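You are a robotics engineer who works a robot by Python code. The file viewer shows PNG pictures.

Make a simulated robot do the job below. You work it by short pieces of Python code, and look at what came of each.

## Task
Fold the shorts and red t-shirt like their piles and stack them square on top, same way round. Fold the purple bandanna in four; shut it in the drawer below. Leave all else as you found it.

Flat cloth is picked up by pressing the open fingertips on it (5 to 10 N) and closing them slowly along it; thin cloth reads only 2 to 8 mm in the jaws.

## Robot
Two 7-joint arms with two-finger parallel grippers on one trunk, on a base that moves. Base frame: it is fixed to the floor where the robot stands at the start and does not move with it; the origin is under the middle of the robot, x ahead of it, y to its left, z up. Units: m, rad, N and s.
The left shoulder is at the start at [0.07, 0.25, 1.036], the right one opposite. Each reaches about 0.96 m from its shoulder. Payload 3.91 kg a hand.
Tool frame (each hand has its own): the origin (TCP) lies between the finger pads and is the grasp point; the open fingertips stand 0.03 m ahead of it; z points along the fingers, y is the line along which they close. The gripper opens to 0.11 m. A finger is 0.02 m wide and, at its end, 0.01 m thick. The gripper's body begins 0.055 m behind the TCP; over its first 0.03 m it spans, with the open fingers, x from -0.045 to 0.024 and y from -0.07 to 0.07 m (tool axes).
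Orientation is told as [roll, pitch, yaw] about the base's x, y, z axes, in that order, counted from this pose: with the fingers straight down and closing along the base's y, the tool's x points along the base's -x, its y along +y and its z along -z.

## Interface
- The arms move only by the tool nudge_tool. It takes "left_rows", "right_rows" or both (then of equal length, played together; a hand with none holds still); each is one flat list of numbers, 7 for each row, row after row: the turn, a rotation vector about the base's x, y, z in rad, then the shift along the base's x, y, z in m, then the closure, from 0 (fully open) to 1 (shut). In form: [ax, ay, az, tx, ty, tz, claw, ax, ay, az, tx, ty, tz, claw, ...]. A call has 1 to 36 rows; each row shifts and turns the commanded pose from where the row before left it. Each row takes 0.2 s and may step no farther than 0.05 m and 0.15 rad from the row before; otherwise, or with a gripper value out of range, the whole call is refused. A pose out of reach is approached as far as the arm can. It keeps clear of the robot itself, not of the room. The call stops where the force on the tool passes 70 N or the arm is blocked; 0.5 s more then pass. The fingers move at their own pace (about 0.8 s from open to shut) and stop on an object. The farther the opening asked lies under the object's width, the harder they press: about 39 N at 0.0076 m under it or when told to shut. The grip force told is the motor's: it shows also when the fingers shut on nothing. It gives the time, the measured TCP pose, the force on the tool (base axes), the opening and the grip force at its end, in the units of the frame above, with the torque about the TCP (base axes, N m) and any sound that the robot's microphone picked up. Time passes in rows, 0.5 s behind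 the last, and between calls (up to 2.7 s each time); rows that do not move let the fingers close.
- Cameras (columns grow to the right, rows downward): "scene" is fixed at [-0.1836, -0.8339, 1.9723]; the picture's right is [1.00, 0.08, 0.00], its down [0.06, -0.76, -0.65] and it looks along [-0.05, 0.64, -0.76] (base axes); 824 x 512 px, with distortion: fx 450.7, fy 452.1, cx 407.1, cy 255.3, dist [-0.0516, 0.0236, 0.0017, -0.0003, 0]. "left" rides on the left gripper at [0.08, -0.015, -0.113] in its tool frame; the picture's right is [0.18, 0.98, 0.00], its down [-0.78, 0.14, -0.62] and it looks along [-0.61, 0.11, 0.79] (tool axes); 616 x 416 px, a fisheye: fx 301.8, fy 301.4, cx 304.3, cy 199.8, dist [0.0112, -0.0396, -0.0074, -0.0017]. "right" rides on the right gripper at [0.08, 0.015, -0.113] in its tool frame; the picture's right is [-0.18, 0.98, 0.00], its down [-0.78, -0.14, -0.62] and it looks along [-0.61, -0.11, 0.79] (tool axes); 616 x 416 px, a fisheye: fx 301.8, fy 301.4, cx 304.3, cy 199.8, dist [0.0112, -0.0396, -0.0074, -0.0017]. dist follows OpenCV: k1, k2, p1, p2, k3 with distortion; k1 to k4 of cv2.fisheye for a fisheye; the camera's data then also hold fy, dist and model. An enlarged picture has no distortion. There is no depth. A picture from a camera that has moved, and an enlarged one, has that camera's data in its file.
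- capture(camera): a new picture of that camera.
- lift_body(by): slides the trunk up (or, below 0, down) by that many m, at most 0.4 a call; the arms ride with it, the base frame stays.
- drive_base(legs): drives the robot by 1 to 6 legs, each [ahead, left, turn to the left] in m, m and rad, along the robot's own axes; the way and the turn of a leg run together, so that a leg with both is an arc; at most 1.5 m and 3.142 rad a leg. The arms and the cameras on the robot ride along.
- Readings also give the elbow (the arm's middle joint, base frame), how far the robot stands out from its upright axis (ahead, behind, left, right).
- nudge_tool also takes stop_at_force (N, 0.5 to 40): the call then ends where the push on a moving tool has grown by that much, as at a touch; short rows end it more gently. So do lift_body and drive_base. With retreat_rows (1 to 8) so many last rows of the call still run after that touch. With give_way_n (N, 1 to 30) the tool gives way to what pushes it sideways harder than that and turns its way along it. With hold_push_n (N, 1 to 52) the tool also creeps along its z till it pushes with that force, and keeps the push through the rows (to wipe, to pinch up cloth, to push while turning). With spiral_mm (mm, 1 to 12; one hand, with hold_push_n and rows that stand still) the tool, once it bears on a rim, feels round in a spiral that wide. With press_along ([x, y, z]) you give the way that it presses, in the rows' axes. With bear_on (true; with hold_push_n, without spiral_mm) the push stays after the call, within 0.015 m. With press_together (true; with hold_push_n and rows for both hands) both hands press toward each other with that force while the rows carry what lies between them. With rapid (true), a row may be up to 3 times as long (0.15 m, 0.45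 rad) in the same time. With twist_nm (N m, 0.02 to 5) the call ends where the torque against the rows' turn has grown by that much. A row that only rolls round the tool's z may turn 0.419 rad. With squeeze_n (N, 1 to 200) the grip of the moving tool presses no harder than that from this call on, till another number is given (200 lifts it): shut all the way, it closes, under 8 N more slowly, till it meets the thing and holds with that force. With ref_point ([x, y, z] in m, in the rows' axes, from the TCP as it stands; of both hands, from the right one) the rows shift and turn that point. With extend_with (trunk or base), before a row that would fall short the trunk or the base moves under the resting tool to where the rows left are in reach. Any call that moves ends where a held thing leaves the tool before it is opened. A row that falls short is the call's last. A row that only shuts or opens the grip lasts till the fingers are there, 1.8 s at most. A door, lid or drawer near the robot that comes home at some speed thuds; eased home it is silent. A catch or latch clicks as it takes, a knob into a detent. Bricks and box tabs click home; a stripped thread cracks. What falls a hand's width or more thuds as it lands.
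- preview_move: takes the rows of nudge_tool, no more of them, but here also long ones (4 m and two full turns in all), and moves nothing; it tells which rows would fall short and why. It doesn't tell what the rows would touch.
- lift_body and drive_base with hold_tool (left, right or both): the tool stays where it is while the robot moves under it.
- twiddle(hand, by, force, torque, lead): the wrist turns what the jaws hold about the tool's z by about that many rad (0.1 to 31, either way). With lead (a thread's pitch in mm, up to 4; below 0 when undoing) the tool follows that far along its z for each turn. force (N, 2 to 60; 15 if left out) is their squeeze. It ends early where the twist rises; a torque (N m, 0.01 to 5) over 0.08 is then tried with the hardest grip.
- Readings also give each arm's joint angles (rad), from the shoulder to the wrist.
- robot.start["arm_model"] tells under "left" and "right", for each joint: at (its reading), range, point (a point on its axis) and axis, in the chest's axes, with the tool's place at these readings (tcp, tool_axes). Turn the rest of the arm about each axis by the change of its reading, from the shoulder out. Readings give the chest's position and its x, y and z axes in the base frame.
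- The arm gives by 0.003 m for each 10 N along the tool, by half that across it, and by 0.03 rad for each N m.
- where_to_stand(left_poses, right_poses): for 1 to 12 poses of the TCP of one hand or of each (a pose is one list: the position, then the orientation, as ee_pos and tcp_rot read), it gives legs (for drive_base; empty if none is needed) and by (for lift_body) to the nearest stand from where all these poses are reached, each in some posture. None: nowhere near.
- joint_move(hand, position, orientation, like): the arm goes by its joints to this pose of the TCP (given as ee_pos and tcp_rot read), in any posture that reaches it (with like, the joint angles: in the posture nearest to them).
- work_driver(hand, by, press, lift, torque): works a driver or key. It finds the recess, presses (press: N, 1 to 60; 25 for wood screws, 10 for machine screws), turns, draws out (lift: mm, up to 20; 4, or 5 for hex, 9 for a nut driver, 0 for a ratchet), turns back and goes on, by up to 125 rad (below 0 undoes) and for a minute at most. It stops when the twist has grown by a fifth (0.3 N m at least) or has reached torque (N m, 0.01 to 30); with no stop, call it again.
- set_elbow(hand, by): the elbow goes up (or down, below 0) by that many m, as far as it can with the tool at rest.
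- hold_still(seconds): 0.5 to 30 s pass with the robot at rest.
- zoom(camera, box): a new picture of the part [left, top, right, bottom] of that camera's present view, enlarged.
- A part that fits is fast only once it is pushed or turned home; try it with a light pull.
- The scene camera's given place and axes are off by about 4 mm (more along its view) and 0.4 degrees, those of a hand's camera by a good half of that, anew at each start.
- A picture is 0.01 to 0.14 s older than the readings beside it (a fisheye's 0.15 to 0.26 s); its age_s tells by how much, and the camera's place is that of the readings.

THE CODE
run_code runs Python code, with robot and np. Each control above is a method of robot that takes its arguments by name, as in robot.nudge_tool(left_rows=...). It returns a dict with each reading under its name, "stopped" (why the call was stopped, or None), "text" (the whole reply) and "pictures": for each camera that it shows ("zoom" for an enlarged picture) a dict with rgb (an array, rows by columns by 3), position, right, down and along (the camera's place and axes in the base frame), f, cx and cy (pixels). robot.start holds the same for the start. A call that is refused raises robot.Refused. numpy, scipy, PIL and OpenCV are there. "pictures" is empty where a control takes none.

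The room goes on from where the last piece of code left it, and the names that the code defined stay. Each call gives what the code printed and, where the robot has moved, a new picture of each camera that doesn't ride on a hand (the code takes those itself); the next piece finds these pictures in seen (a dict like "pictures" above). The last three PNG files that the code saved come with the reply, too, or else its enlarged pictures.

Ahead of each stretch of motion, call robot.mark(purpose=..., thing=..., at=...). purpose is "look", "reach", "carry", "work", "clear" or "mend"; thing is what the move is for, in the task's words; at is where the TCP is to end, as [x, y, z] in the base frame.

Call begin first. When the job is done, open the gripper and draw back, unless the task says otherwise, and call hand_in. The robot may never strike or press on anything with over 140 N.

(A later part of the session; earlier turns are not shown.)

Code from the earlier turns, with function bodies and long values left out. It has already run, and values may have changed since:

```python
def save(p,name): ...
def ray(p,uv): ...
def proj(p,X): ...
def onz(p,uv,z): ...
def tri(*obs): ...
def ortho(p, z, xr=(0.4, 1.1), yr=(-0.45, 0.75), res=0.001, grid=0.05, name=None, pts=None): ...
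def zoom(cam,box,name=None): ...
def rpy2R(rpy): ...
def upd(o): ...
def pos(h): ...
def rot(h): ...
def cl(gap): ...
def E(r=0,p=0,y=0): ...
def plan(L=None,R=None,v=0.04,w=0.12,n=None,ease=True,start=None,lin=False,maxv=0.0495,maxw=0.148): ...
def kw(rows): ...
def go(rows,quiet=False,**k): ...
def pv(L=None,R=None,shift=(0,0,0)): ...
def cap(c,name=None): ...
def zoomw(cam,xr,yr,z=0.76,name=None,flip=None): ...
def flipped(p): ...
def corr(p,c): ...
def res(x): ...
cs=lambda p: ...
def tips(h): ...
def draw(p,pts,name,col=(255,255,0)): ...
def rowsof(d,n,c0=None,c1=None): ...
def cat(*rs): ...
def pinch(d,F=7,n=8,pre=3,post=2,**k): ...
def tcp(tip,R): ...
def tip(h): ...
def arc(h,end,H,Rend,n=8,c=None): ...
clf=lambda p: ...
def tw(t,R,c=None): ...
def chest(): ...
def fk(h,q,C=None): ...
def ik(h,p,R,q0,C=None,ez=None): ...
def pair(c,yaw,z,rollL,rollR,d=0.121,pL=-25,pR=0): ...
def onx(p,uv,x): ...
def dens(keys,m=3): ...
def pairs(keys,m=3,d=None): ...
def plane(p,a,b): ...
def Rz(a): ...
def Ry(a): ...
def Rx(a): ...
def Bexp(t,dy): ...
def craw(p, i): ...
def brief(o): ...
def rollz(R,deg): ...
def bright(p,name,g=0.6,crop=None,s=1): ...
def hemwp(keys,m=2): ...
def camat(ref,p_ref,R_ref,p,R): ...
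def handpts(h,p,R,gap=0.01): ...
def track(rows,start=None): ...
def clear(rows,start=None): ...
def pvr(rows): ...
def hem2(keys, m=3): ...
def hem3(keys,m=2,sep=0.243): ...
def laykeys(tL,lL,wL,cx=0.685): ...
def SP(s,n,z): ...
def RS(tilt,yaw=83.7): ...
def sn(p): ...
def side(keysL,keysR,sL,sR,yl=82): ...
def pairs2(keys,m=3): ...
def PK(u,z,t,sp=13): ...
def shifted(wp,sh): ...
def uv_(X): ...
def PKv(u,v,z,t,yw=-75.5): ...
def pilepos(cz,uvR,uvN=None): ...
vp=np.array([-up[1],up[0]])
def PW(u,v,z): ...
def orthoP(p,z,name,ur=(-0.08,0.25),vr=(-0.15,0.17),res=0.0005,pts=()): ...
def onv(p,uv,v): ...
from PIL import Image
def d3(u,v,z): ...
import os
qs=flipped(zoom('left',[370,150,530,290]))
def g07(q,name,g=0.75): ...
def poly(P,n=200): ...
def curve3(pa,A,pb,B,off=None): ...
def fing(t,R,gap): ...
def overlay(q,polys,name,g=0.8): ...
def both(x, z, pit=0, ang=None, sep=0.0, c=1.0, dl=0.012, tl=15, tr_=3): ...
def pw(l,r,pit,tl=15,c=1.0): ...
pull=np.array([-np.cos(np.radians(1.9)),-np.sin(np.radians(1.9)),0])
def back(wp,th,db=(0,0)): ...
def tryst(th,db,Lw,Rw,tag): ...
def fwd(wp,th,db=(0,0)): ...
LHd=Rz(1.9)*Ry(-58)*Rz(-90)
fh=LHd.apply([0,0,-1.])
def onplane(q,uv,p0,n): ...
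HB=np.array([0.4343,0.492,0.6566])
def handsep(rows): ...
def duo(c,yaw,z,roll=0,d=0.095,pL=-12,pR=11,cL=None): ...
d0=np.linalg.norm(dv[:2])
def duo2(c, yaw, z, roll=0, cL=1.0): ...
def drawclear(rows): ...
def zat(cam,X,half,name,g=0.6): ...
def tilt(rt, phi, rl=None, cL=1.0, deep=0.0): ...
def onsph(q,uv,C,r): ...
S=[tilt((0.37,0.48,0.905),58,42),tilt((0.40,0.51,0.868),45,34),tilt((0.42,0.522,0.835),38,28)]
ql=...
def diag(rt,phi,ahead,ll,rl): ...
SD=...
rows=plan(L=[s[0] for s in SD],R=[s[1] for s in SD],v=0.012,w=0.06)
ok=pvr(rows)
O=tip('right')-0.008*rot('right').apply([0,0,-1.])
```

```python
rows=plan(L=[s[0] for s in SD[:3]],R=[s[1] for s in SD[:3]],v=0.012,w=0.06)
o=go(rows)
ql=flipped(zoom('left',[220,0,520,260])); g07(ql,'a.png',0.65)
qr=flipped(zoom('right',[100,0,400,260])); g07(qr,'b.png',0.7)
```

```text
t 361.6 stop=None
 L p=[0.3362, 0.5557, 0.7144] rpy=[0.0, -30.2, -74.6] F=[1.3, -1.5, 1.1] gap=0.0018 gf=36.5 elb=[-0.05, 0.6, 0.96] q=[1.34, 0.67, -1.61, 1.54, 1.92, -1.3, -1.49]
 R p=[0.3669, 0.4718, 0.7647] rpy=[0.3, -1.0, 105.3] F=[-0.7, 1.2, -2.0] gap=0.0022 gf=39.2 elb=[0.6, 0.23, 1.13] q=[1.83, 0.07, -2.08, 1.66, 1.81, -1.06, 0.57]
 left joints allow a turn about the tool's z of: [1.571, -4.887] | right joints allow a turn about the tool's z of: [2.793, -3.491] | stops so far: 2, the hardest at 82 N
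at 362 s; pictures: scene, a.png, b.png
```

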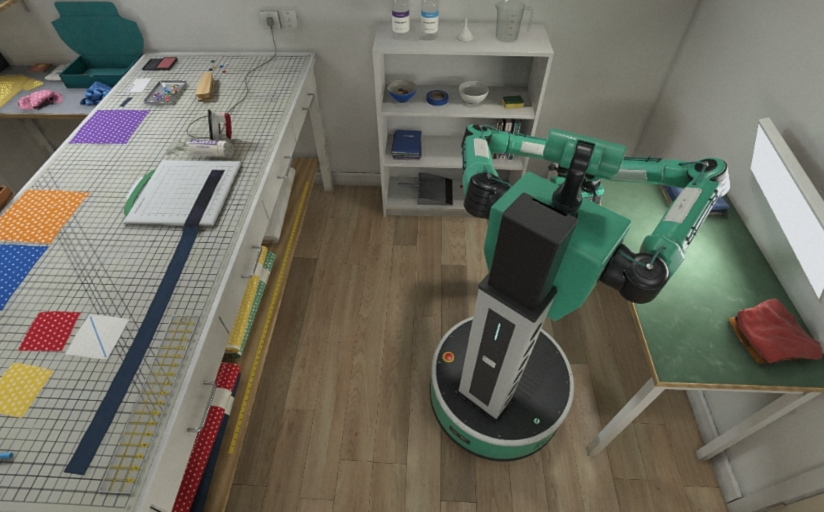

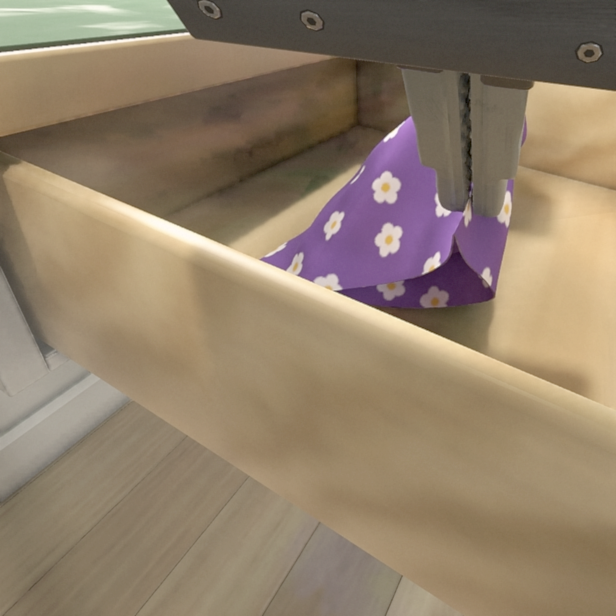

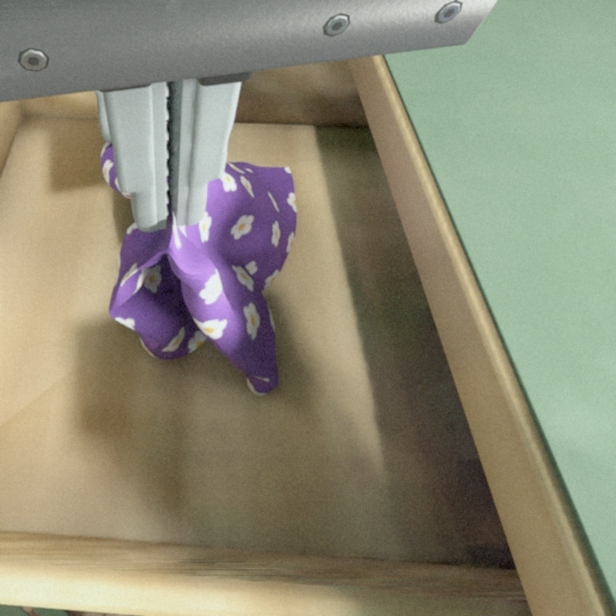

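```python
rows=plan(L=[s[0] for s in SD[3:]],R=[s[1] for s in SD[3:]],v=0.012,w=0.06)
drawclear(rows)
o=go(rows)
ql=flipped(zoom('left',[240,0,540,260])); g07(ql,'a.png',0.7)
qr=flipped(zoom('right',[80,0,380,260])); g07(qr,'b.png',0.7)
```

```text
left front 0.012 right 0.120 left 0.036 table 0.070 floor 0.026
right front 0.014 right 0.030 left 0.129 table 0.065 floor 0.026
t 364.6 stop=None
 L p=[0.2801, 0.5158, 0.6832] rpy=[0.2, -11.5, -88.8] F=[0.8, 0.0, -0.6] gap=0.0018 gf=36.3 elb=[-0.07, 0.6, 0.97] q=[1.39, 0.74, -1.77, 1.85, 1.55, -1.26, -1.4]
 R p=[0.2834, 0.4166, 0.6839] rpy=[-0.2, -11.2, 91.0] F=[-0.2, -0.2, -0.8] gap=0.0022 gf=38.6 elb=[0.55, 0.27, 1.1] q=[1.77, -0.08, -2.2, 1.87, 1.34, -0.86, 1.4]
 left joints allow a turn about the tool's z of: [1.571, -4.363] | right joints allow a turn about the tool's z of: [2.618, -4.363] | stops so far: 2, the hardest at 82 N
at 365 s; pictures: scene, a.png, b.png
```

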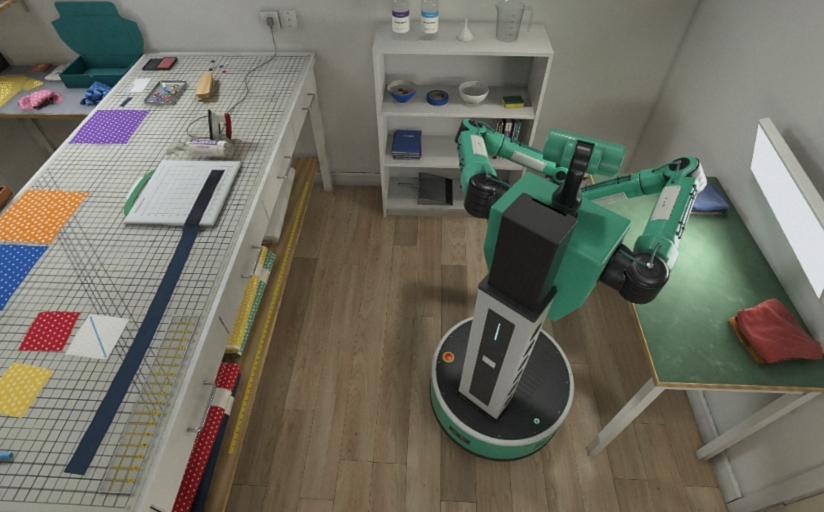

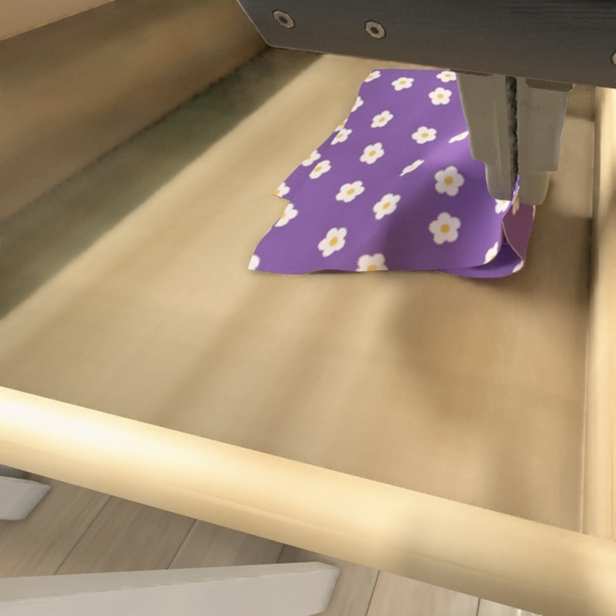

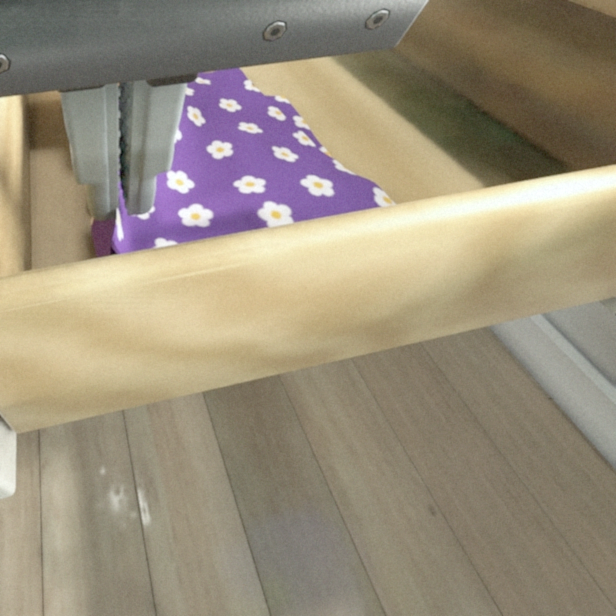

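```python
q2=zat('left',[0.40,0.51,0.62],45,'a.png')
q3=zat('right',[0.40,0.49,0.622],35,'b.png')
q1=zat('left',[0.305,0.54,0.63],45,'c.png',0.5)
print('C1',onz(ql,[(248,268)],0.621).round(3),'D',onz(ql,[(273,195)],0.62).round(3),'E',onz(ql,[(372,69)],0.63).round(3))
```

```text
C1 [[0.397 0.557 0.621]] D [[0.417 0.518 0.62 ]] E [[0.42  0.399 0.63 ]]
at 365 s; pictures: a.png, b.png, c.png
```

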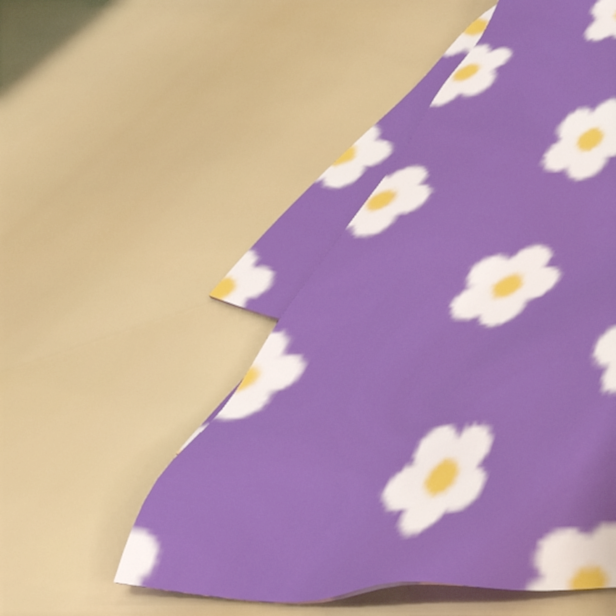

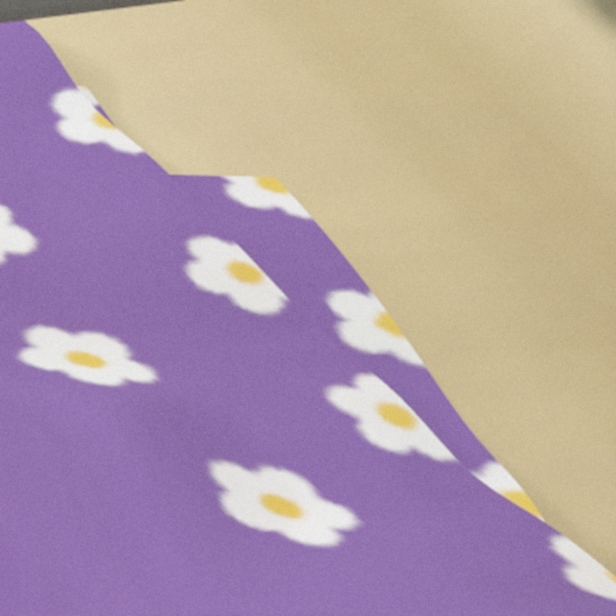

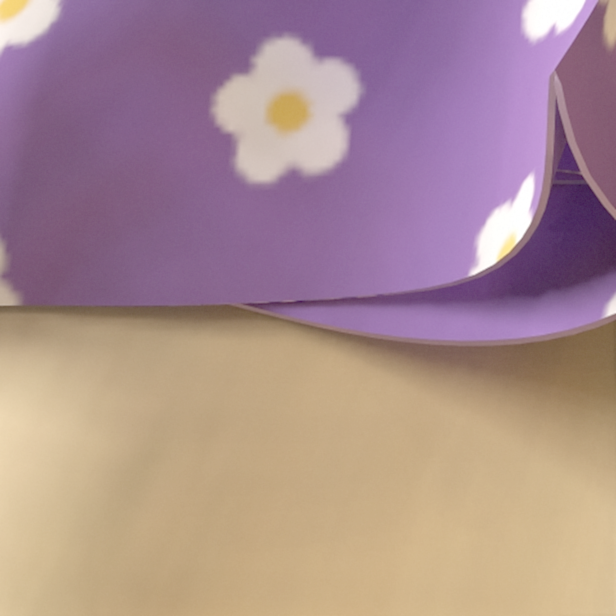

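```python
robot.mark(purpose='clear',thing='purple bandanna',at=[0.33,0.47,0.78])
tl=tip('left'); tr=tip('right'); Rl=rot('left'); Rr=rot('right')
r1=cat(rowsof({'left':[-0.006,0,0],'right':[-0.006,0,0]},2,1.0,1.0),rowsof({'left':[0,0,0],'right':[0,0,0]},3,cl(0.014),cl(0.014)))
st={'left':(pos('left')+[-0.006,0,0],Rl,cl(0.014)),'right':(pos('right')+[-0.006,0,0],Rr,cl(0.014))}
r2=plan(L=[tw(tl+[-0.006,0,0.03],Rl,cl(0.014)),tw(np.array([0.30,0.55,0.745]),Rl,cl(0.014))],R=[tw(tr+[-0.006,0,0.03],Rr,cl(0.014)),tw(np.array([0.335,0.425,0.745]),Rr,cl(0.014))],v=0.018,start=st)
rows=cat(r1,r2); ok=pvr(rows); drawclear(rows)
if ok:
    o=go(rows)
    ql=zoomw('left',(0.25,0.44),(0.37,0.58),0.625); g07(ql,'a.png',0.7)
    qr=zoomw('right',(0.25,0.44),(0.37,0.58),0.625); g07(qr,'b.png',0.7)
```

```text
13 rows: every row is in reach
left panel min 0.534 at row 13 (last 0.534); body over table 1.000
right panel min 0.486 at row 13 (last 0.486); body over table 1.000
left front -0.002 right 0.120 left 0.054 table 0.114 floor 0.026
right front 0.001 right 0.030 left 0.161 table 0.100 floor 0.026
t 367.9 stop=None
 L p=[0.3, 0.5557, 0.7744] rpy=[0.2, -11.6, -88.8] F=[0.6, -0.3, -0.7] gap=0.0136 gf=0.0 elb=[-0.07, 0.61, 1.01] q=[1.52, 0.73, -1.69, 1.78, 1.7, -1.41, -1.48]
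 R p=[0.335, 0.4189, 0.7737] rpy=[-0.2, -11.1, 91.0] F=[-0.6, 0.0, -0.9] gap=0.0141 gf=0.1 elb=[0.6, 0.22, 1.16] q=[1.92, 0.1, -2.11, 1.95, 1.53, -0.91, 1.2]
 left joints allow a turn about the tool's z of: [1.396, -4.538] | right joints allow a turn about the tool's z of: [1.745, -4.189] | stops so far: 2, the hardest at 82 N
at 368 s; pictures: scene, a.png, b.png
```

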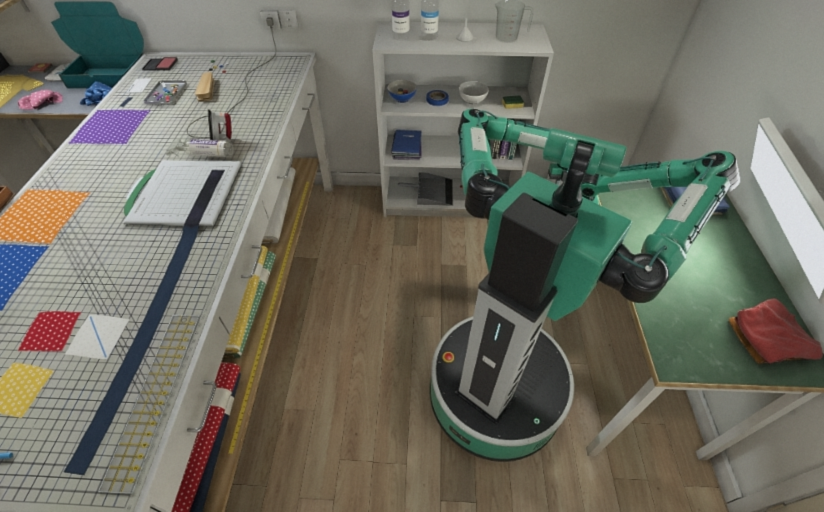

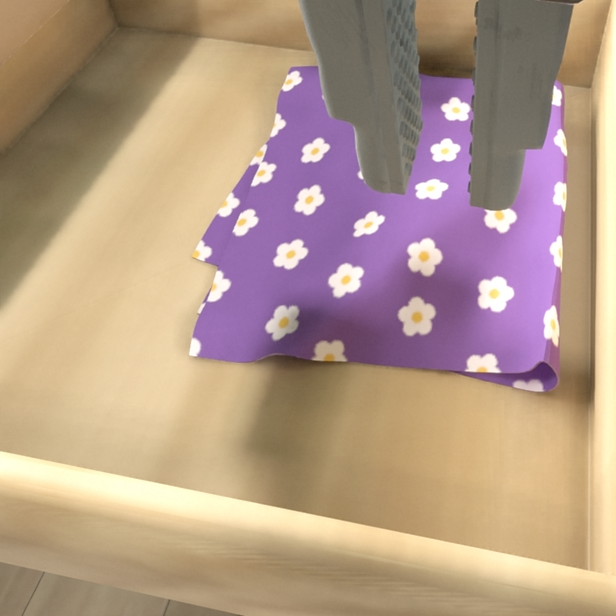

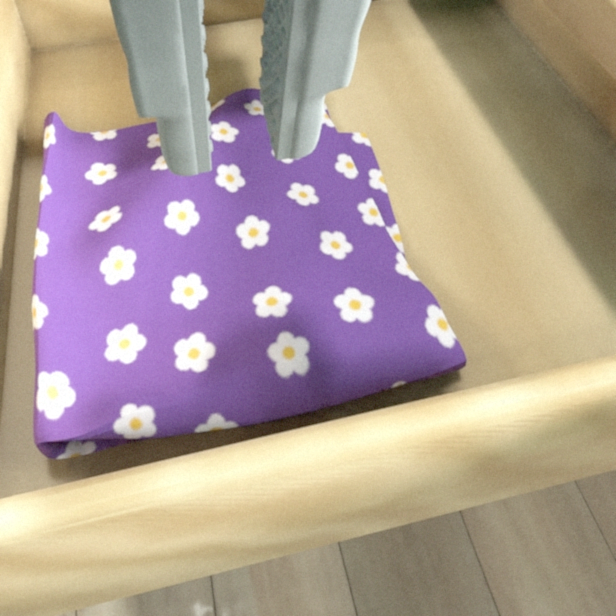

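```python
ortho(ql,0.625,xr=(0.23,0.45),yr=(0.36,0.60),res=0.0005,grid=0.02,name='a.png')
ortho(qr,0.625,xr=(0.23,0.45),yr=(0.36,0.60),res=0.0005,grid=0.02,name='b.png')
a=Image.open('a.png'); b=Image.open('b.png'); I=Image.new('RGB',(a.width*2,a.height)); I.paste(a,(0,0)); I.paste(b,(a.width,0)); I.save('lr.png'); os.remove('a.png'); os.remove('b.png')
print('M crest',tri((ql,(545,362)),(qr,(53,112))),'hump',tri((ql,(300,355)),(qr,(245,89))),'D',tri((ql,(191,258)),(qr,(368,134))),'E',tri((ql,(290,66)),(qr,(466,362))))
for a_,b_ in[((495,293),(101,173)),((424,257),(182,217)),((417,317),(160,137)),((346,279),(230,178)),((290,254),(302,194)),((309,200),(336,245)),((315,150),(354,305)),((445,150),(188,291)),((456,109),(194,353))]:
    print(tri((ql,a_),(qr,b_)))
```

```text
M crest (array([0.2615, 0.5386, 0.6407]), [0.0031, 0.0031]) hump (array([0.3546, 0.5489, 0.627 ]), [0.0008, 0.0008]) D (array([0.415 , 0.5148, 0.6192]), [0.0023, 0.0023]) E (array([0.413 , 0.3984, 0.6324]), [0.0037, 0.0037])
(array([0.2828, 0.5077, 0.6279]), [0.0033, 0.0033])
(array([0.3173, 0.4876, 0.6125]), [0.0029, 0.0029])
(array([0.3115, 0.5248, 0.6276]), [0.0031, 0.0031])
(array([0.3453, 0.506 , 0.6128]), [0.0054, 0.0054])
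(array([0.3778, 0.4952, 0.6055]), [0.0039, 0.0039])
(array([0.3833, 0.4642, 0.6063]), [0.0008, 0.0008])
(array([0.3863, 0.4353, 0.6101]), [0.0047, 0.0047])
(array([0.3175, 0.4406, 0.6336]), [0.0032, 0.0032])
(array([0.3172, 0.4153, 0.6376]), [0.0031, 0.0031])
at 368 s; pictures: lr.png
```

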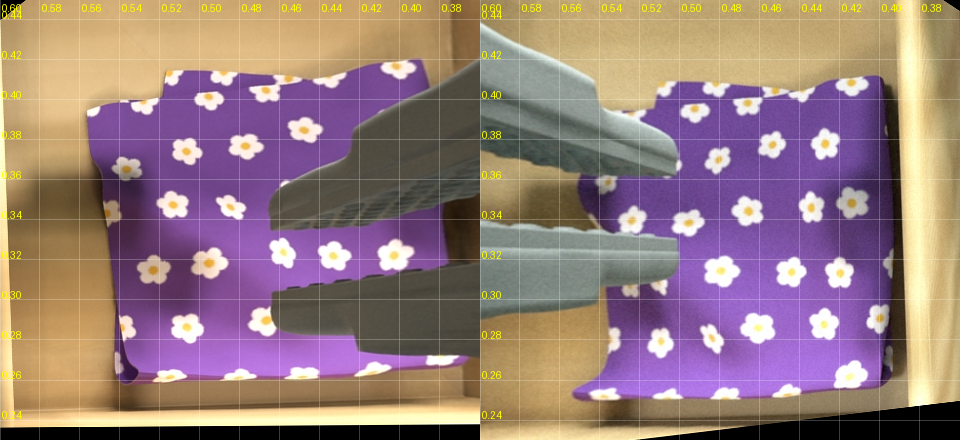

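```python
zt=cs(zoom('scene',[720,285,824,375])); g07(zt,'z.png',0.7)
print('left shoulder'); X=curve3(qs,[(120,400),(125,435),(160,432),(215,415),(290,390),(400,365),(465,350)],zt,[(560,108),(535,87),(512,76),(485,80),(455,90),(430,102),(400,120),(375,131),(335,137),(300,148),(291,165)],None)
print([uv_(x).tolist() for x in X])
print('collar tip',uv_(tri((qs,(115,340)),(zt,(629,172)))[0]),tri((qs,(115,340)),(zt,(629,172)))[1])
print('hem corner',[uv_(onz(qs,[(180,478)],z_)[0]).tolist() for z_ in(0.76,0.77,0.78)])
g07(qs,'a.png',0.8)
```

```text
left shoulder
(120, 400) [540.  91.] [0.9118 0.0459 0.8095] -0.0001
(125, 435) [514.  77.] [0.9045 0.0573 0.8064] 0.0001
(160, 432) [494.  79.] [0.8921 0.0544 0.8073] 0.0003
(215, 415) [469.  85.] [0.8735 0.0462 0.8107] 0.0
(290, 390) [438.  98.] [0.8499 0.0337 0.8139] -0.0
(400, 365) [390. 124.] [0.8184 0.0157 0.8113] 0.0003
(465, 350) [357. 134.] [0.7963 0.0066 0.8133] -0.0
[[0.168, 0.094, 0.81], [0.163, 0.107, 0.806], [0.151, 0.107, 0.807], [0.131, 0.104, 0.811], [0.105, 0.098, 0.814], [0.07, 0.088, 0.811], [0.046, 0.085, 0.813]]
collar tip [0.202 0.049 0.787] [0.0001, 0.0001]
hem corner [[0.177, 0.1, 0.76], [0.168, 0.105, 0.77], [0.16, 0.111, 0.78]]
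at 368 s; pictures: z.png, a.png
```

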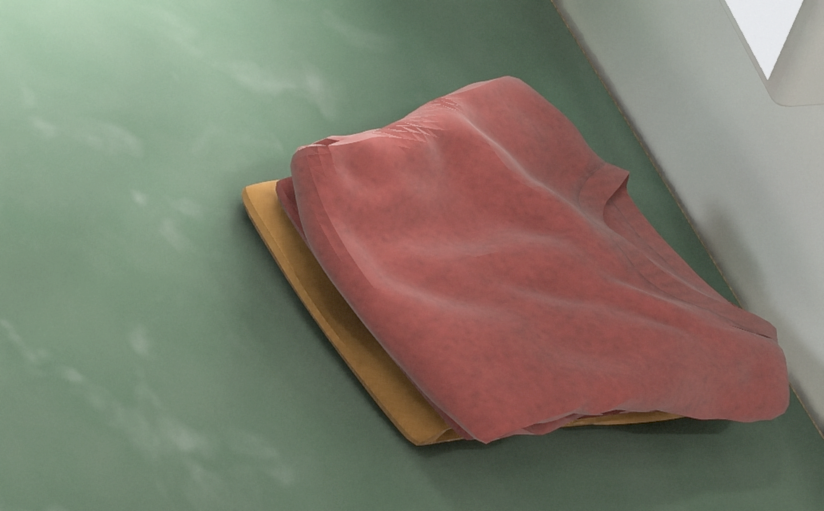

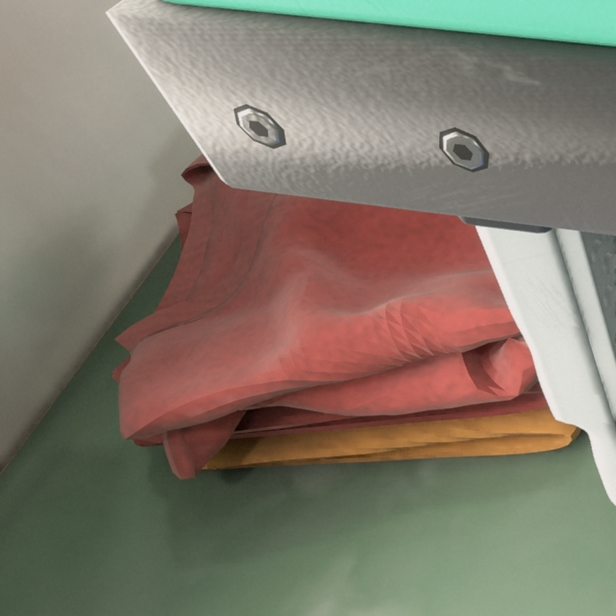

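```python
HB2=HB+0.2507*pull; RP=E(0,-45,14.5)
Lw=[tw(np.array([0.27,0.55,0.775]),Ry(-12)*Rz(-89)*Ry(-6),cl(0.034)),tw(np.array([0.185,0.525,0.765]),Rz(1.9)*Ry(-35)*Rz(-90),None),tw(np.array([0.145,0.495,0.71]),Rz(1.9)*Ry(-52)*Rz(-90),None),tw(HB2-0.03*fh,LHd,None)]
Rw=[tw(np.array([0.37,0.40,0.81]),Rz(85)*Ry(-11),None),tw(np.array([0.56,0.26,0.88]),Rz(55)*Ry(-18),cl(0.004)),tw(np.array([0.74,0.11,0.88]),Rz(27)*Ry(-33),1.0),tw(PW(0.10,0.135,0.86),RP,1.0)]
rows=plan(L=Lw,R=Rw,v=0.036,w=0.12)
ok=pvr(rows); handsep(rows); drawclear(rows)
```

```text
20 rows: every row is in reach
left panel min 0.545 at row 1 (last 0.818); body over table 1.000
right panel min 0.098 at row 20 (last 0.098); body over table 0.139
hand sep min 0.049 at 1, last 0.651
left front 0.040 right 0.125 left 0.065 table 0.137 floor 0.092
right front 0.079 right 0.065 left 0.185 table 0.097 floor 0.130
at 368 s; pictures: scene
```

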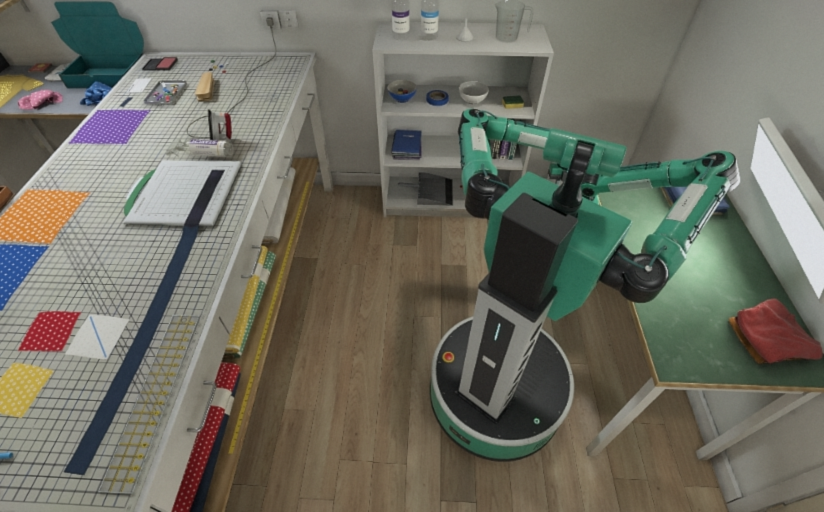

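```python
robot.mark(purpose='reach',thing='red t-shirt',at=list(Rw[-1][0]))
o=go(rows)
pr=cap('right','r.png')
qr=zoomw('right',(0.78,0.99),(-0.16,0.10),0.79); g07(qr,'b.png',0.7)
pl=cap('left','l.png')
```

```text
t 372.9 stop=None
 L p=[0.1325, 0.4819, 0.6889] rpy=[57.8, 0.3, -88.3] F=[0.8, -0.2, -0.6] gap=0.0337 gf=0.1 elb=[-0.35, 0.47, 0.98] q=[0.58, 1.47, -1.39, 2.28, 0.08, -0.07, -0.71]
 R p=[0.816, 0.0634, 0.8816] rpy=[0.3, -44.8, 14.6] F=[0.1, -0.5, -0.5] gap=0.0000 gf=30.7 elb=[0.66, -0.34, 1.0] q=[2.15, 1.74, -2.14, 2.33, 0.75, -1.43, 1.34]
 left joints allow a turn about the tool's z of: [3.665, -5.236] | right joints allow a turn about the tool's z of: [1.745, -4.363] | stops so far: 2, the hardest at 82 N
at 373 s; pictures: scene, r.png, b.png, l.png
```

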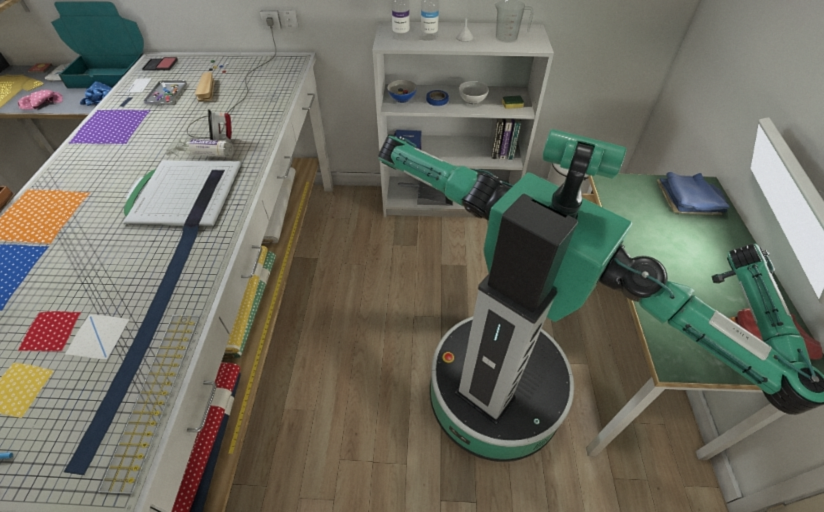

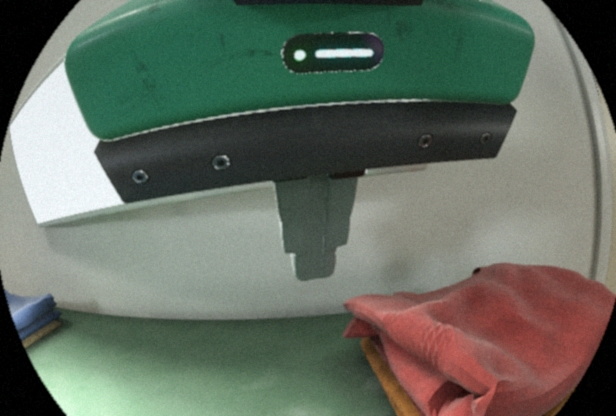

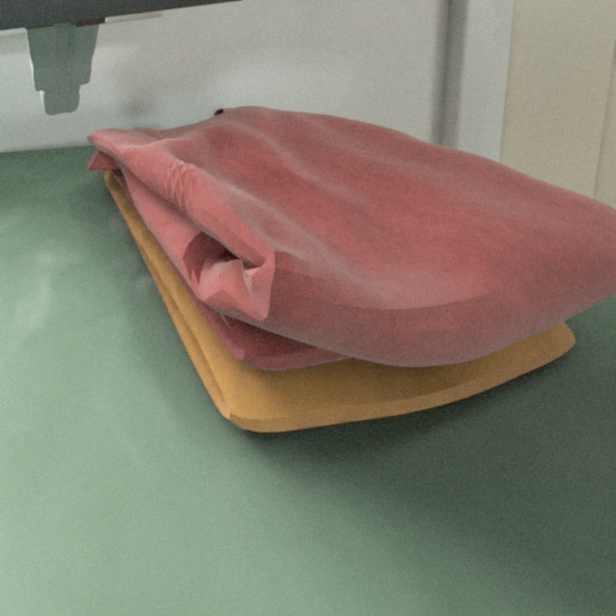

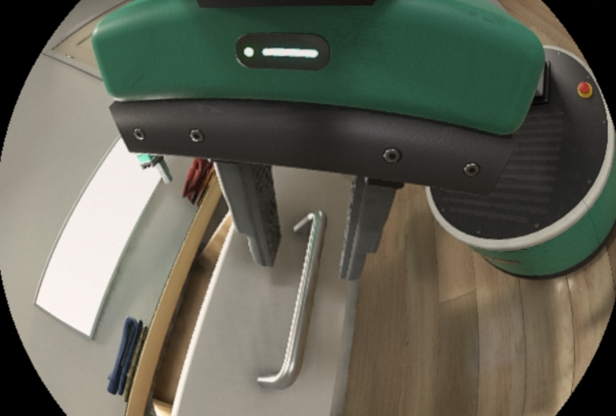

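```python
print('shoulder',uv_(tri((qr,(87,138)),(zt,(512,76)))[0]),tri((qr,(87,138)),(zt,(512,76)))[1],uv_(tri((qr,(87,138)),(qs,(128,438)))[0]))
print('hem corner',uv_(tri((qr,(88,169)),(qs,(182,478)))[0]),tri((qr,(88,169)),(qs,(182,478)))[1])
print('fold end corner',uv_(tri((qr,(198,295)),(qs,(520,392)))[0]))
for pit in(-36,-40):
    RQ=E(0,pit,14.5)
    wp=[tw(PW(0.16,0.135,0.81),RQ,1.0),tw(PW(0.18,0.133,0.772),RQ,1.0),tw(PW(0.18,0.103,0.772),RQ,1.0)]
    rows=plan(R=wp,v=0.014); pvr(rows)
```

```text
shoulder [0.169 0.11  0.798] [0.0021, 0.0021] [0.166 0.107 0.8  ]
hem corner [0.164 0.11  0.772] [0.0033, 0.0033]
fold end corner [0.03  0.093 0.79 ]
13 rows: every row is in reach
right panel min 0.035 at row 13 (last 0.035); body over table 0.078
13 rows: every row is in reach
right panel min 0.042 at row 13 (last 0.042); body over table 0.066
at 373 s; pictures: scene
```

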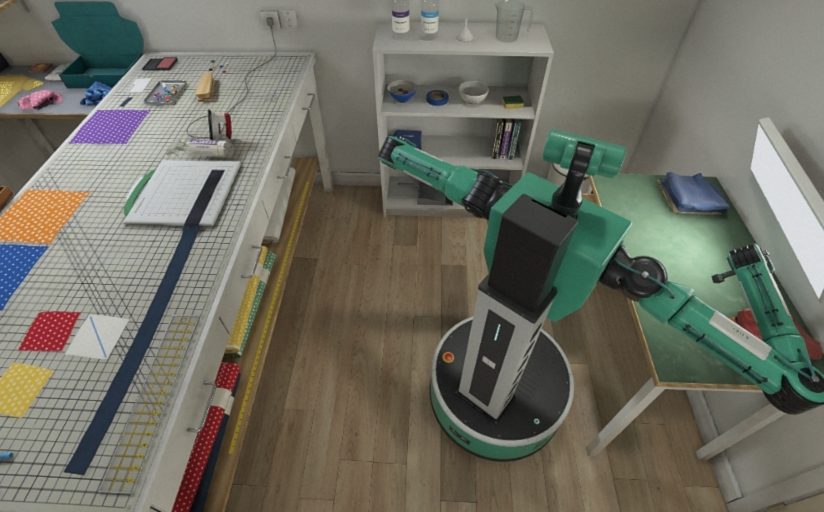

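```python
RQ=E(0,-36,14.5)
rows=plan(R=[tw(PW(0.158,0.137,0.805),RQ,1.0),tw(PW(0.179,0.135,0.767),RQ,1.0)],v=0.022)
robot.mark(purpose='mend',thing='red t-shirt',at=list(tcp(PW(0.179,0.103,0.767),RQ)))
o=go(rows,quiet=True)
o=go(rowsof({'right':-0.032*np.r_[vp,0]},7),stop_at_force=3)
print(uv_(tip('right')))
qr=flipped(zoom('right',[60,0,400,240])); g07(qr,'b.png',0.7)
z=zoom('scene',[720,285,824,375],'z.png')
```

```text
t 376.7 stop=None
 L p=[0.1327, 0.4819, 0.689] rpy=[57.8, 0.3, -88.3] F=[0.9, 0.0, -0.6] gap=0.0337 gf=0.0 elb=[-0.35, 0.47, 0.98] q=[0.57, 1.47, -1.38, 2.28, 0.07, -0.07, -0.71]
 R p=[0.9024, 0.0535, 0.7909] rpy=[-0.1, -36.3, 14.3] F=[-0.1, 0.2, -0.2] gap=0.0000 gf=29.9 elb=[0.68, -0.32, 1.02] q=[1.9, 1.65, -2.13, 2.0, 0.84, -1.12, 1.27]
 right joints allow a turn about the tool's z of: [1.745, -4.189] | stops so far: 2, the hardest at 82 N
[0.178 0.104 0.767]
at 377 s; pictures: scene, b.png, z.png
```

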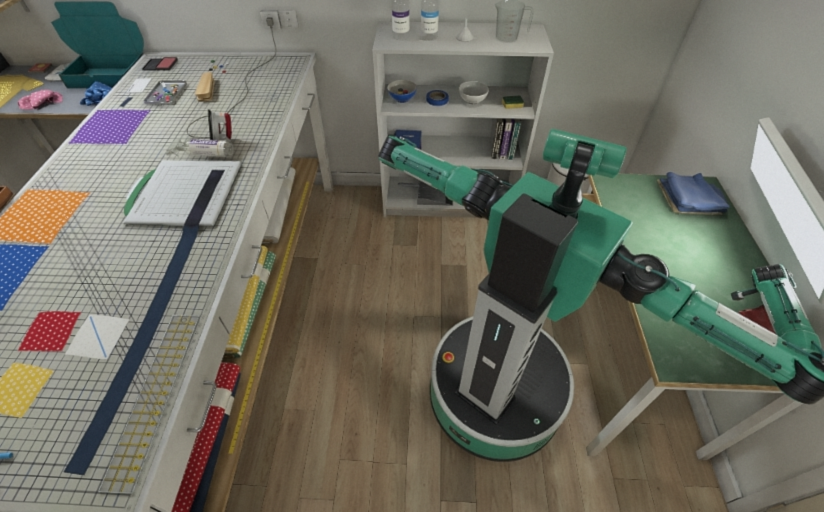

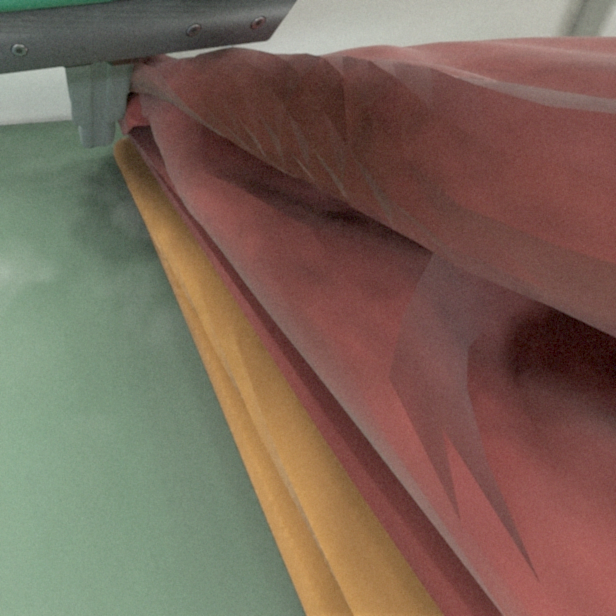

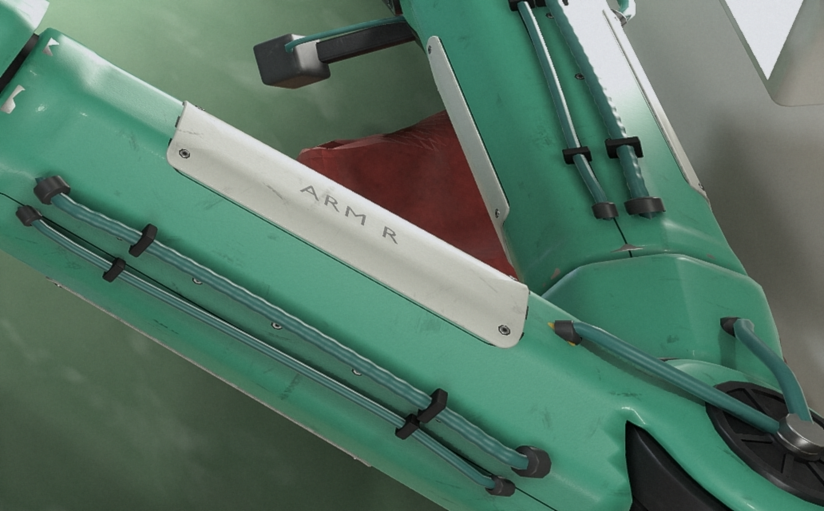

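```python
rows=plan(R=[tw(PW(0.175,0.128,0.772),RQ,1.0),tw(PW(0.14,0.128,0.83),RQ,1.0),tw(PW(0.09,0.06,0.875),E(0,-28,14.5),1.0),tw(PW(0.075,0.0,0.885),E(0,-20,14.5),1.0)],v=0.025)
ok=pvr(rows)
if ok:
    o=go(rows)
    qr=zoomw('right',(0.76,1.0),(-0.20,0.10),0.79); g07(qr,'b.png',0.7)
    pr=cap('right')
    orthoP(qr,0.797,'o.png',ur=(-0.03,0.23),vr=(-0.14,0.14),res=0.0005,pts=[(0.013,0.08),(0.013,-0.08),(0.2,0.08),(0.2,-0.08)])
```

```text
12 rows: every row is in reach
right panel min 0.018 at row 12 (last 0.018); body over table 0.073
t 379.6 stop=None
 L p=[0.1326, 0.4818, 0.6889] rpy=[57.8, 0.3, -88.3] F=[0.9, 0.0, -0.7] gap=0.0337 gf=0.1 elb=[-0.35, 0.47, 0.98] q=[0.57, 1.46, -1.38, 2.28, 0.07, -0.07, -0.71]
 R p=[0.8363, -0.071, 0.9131] rpy=[0.2, -19.7, 14.6] F=[0.3, -0.4, -0.4] gap=0.0000 gf=30.2 elb=[0.6, -0.39, 0.96] q=[2.09, 1.96, -1.76, 2.11, 1.3, -1.69, 0.8]
 right joints allow a turn about the tool's z of: [2.269, -3.84] | stops so far: 2, the hardest at 82 N
at 380 s; pictures: scene, b.png, o.png
```

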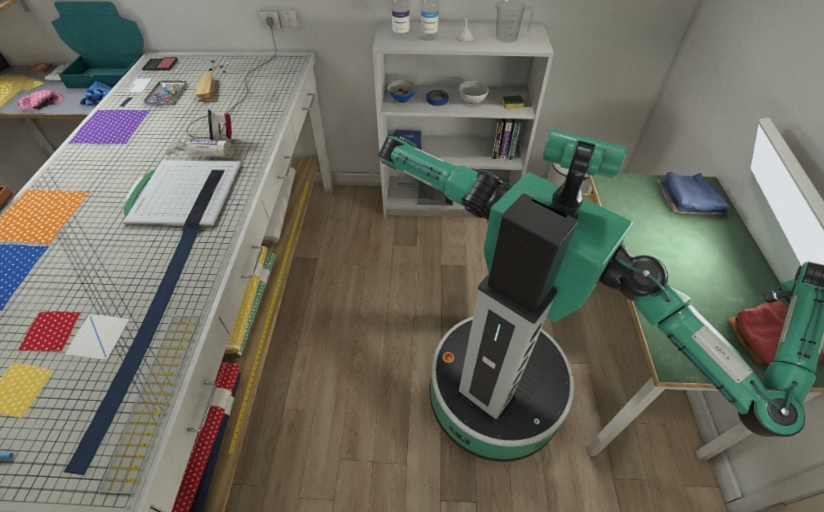

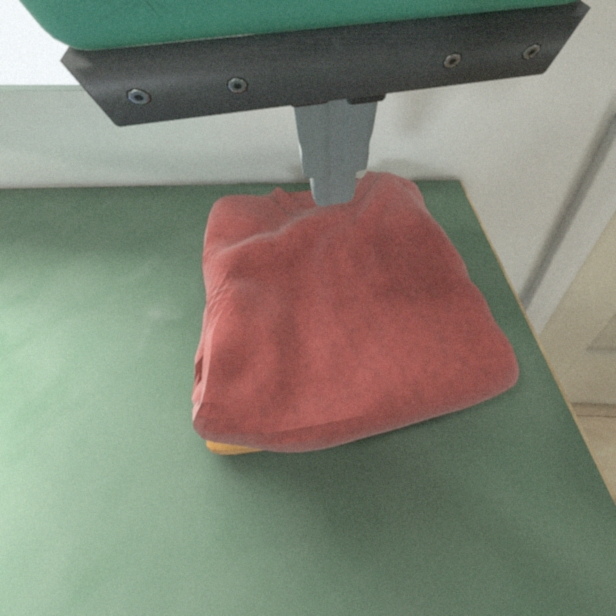

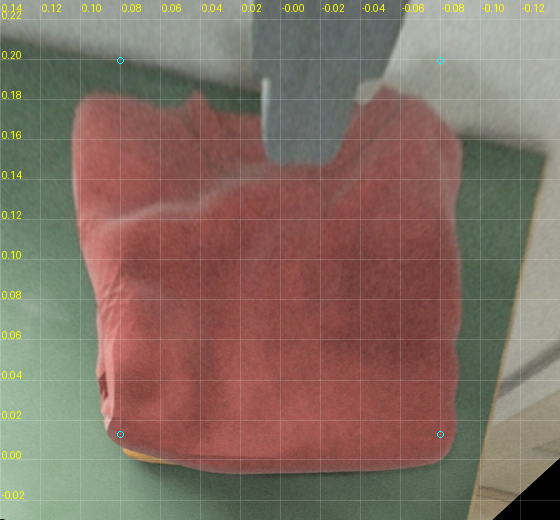

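```python
RQ2=E(0,-30,14.5)
rows=plan(R=[tw(PW(0.11,-0.10,0.86),E(0,-27,14.5),1.0),tw(PW(0.15,-0.127,0.81),RQ2,1.0),tw(PW(0.172,-0.127,0.772),RQ2,1.0)],v=0.025)
ok=pvr(cat(rows,rowsof({'right':0.029*np.r_[vp,0]},6)))
if ok:
    robot.mark(purpose='mend',thing='red t-shirt',at=list(tcp(PW(0.172,-0.098,0.772),RQ2)))
    o=go(rows,quiet=True)
    q0=flipped(zoom('right',[220,40,500,240])); g07(q0,'a.png',0.7)
```

```text
17 rows: every row is in reach
right panel min 0.022 at row 1 (last 0.044); body over table 0.090
at 382 s; pictures: scene, a.png
```

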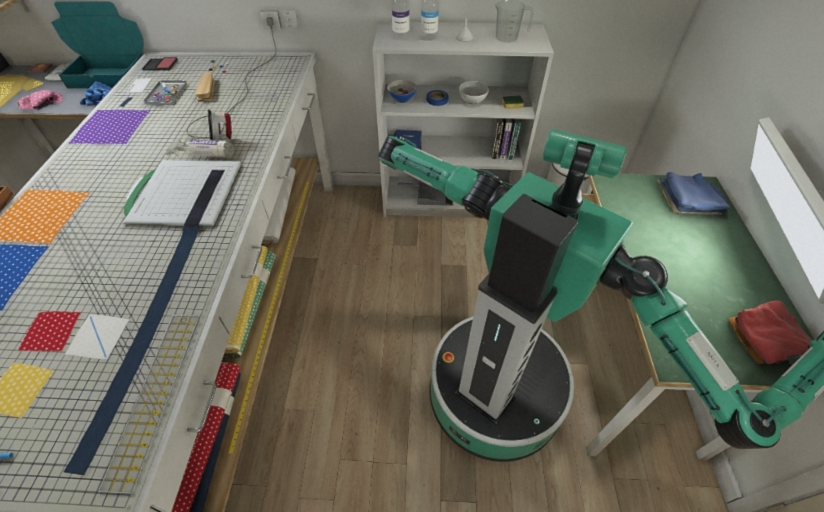

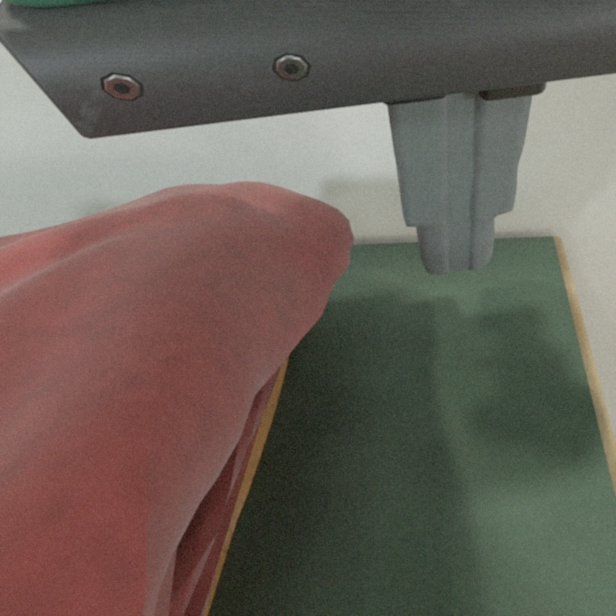

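```python
o=go(rowsof({'right':0.032*np.r_[vp,0]},7),stop_at_force=3,quiet=True); print(o['stopped'],uv_(tip('right')))
q1=flipped(zoom('right',[220,40,500,240])); g07(q1,'a.png',0.7)
RE=E(0,-10,40)
rows=plan(R=[tw(PW(0.168,-0.122,0.778),RQ2,1.0),tw(PW(0.13,-0.135,0.85),RQ2,1.0),tw(np.array([0.80,-0.28,0.93]),E(0,-20,25),cl(0.06)),tw(np.array([0.72,-0.34,0.95]),RE,cl(0.09))],v=0.03)
ok=pvr(rows)
```

```text
None [ 0.173 -0.095  0.772]
15 rows: every row is in reach
right panel min 0.043 at row 1 (last 0.241); body over table 0.091
at 384 s; pictures: scene, a.png
```

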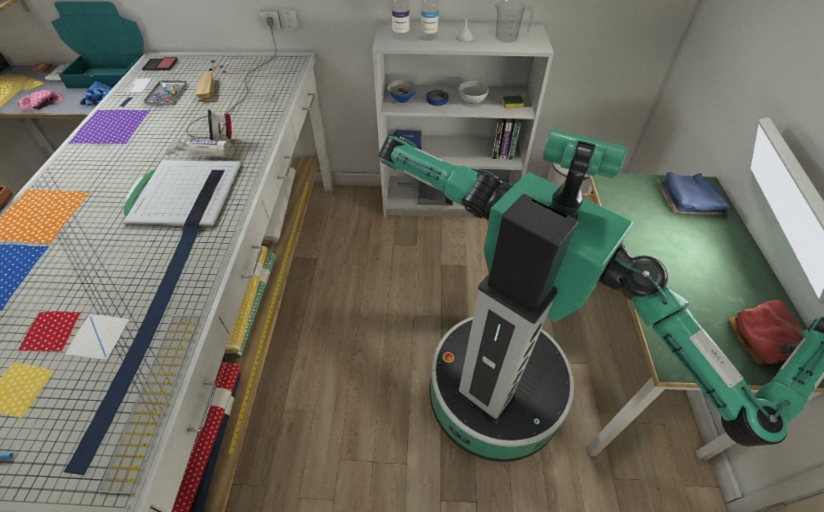

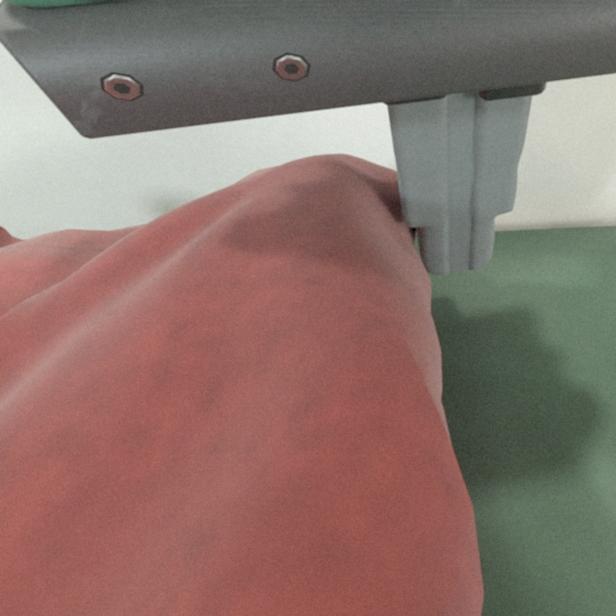

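```python
print(proj(pl,np.array([HB2+[0,-0.045,0],HB2,HB2+[0,0.045,0]])).round(),'(raw px); seen about',[(616-322,416-222),(616-312,416-285),(616-298,416-360)])
N=len(rows['right'])
rl=plan(L=[tw(HB2+0.019*fh,LHd,cl(0.034))],n=N)
rows2={'left':rl['left'],'right':rows['right']}
robot.mark(purpose='clear',thing='red t-shirt',at=list(tcp(np.array([0.72,-0.34,0.95]),RE)))
o=go(rows2)
z=zoom('scene',[720,285,824,375],'z.png'); zc=cs(z)
orthoP(zc,0.795,'o.png',ur=(-0.05,0.25),vr=(-0.14,0.14),res=0.0005,pts=[(0.013,0.08),(0.013,-0.08),(0.2,0.08),(0.2,-0.08)])
pl=cap('left','l.png')
```

```text
[[292. 190.]
 [304. 132.]
 [319.  63.]] (raw px); seen about [(294, 194), (304, 131), (318, 56)]
t 388.0 stop=None
 L p=[0.1745, 0.4826, 0.6622] rpy=[57.8, -0.2, -87.8] F=[0.8, -0.1, -0.8] gap=0.0337 gf=0.1 elb=[-0.31, 0.49, 0.94] q=[0.62, 1.32, -1.43, 2.21, 0.1, -0.15, -0.74]
 R p=[0.7154, -0.3433, 0.9799] rpy=[0.1, -10.4, 40.0] F=[-0.3, -0.4, -0.7] gap=0.0906 gf=0.0 elb=[0.38, -0.48, 0.99] q=[1.73, 2.52, -1.18, 1.99, 1.7, -1.89, -0.26]
 left joints allow a turn about the tool's z of: [3.665, -5.585] | right joints allow a turn about the tool's z of: [3.142, -2.618] | stops so far: 2, the hardest at 82 N
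at 388 s; pictures: scene, z.png, o.png, l.png
```

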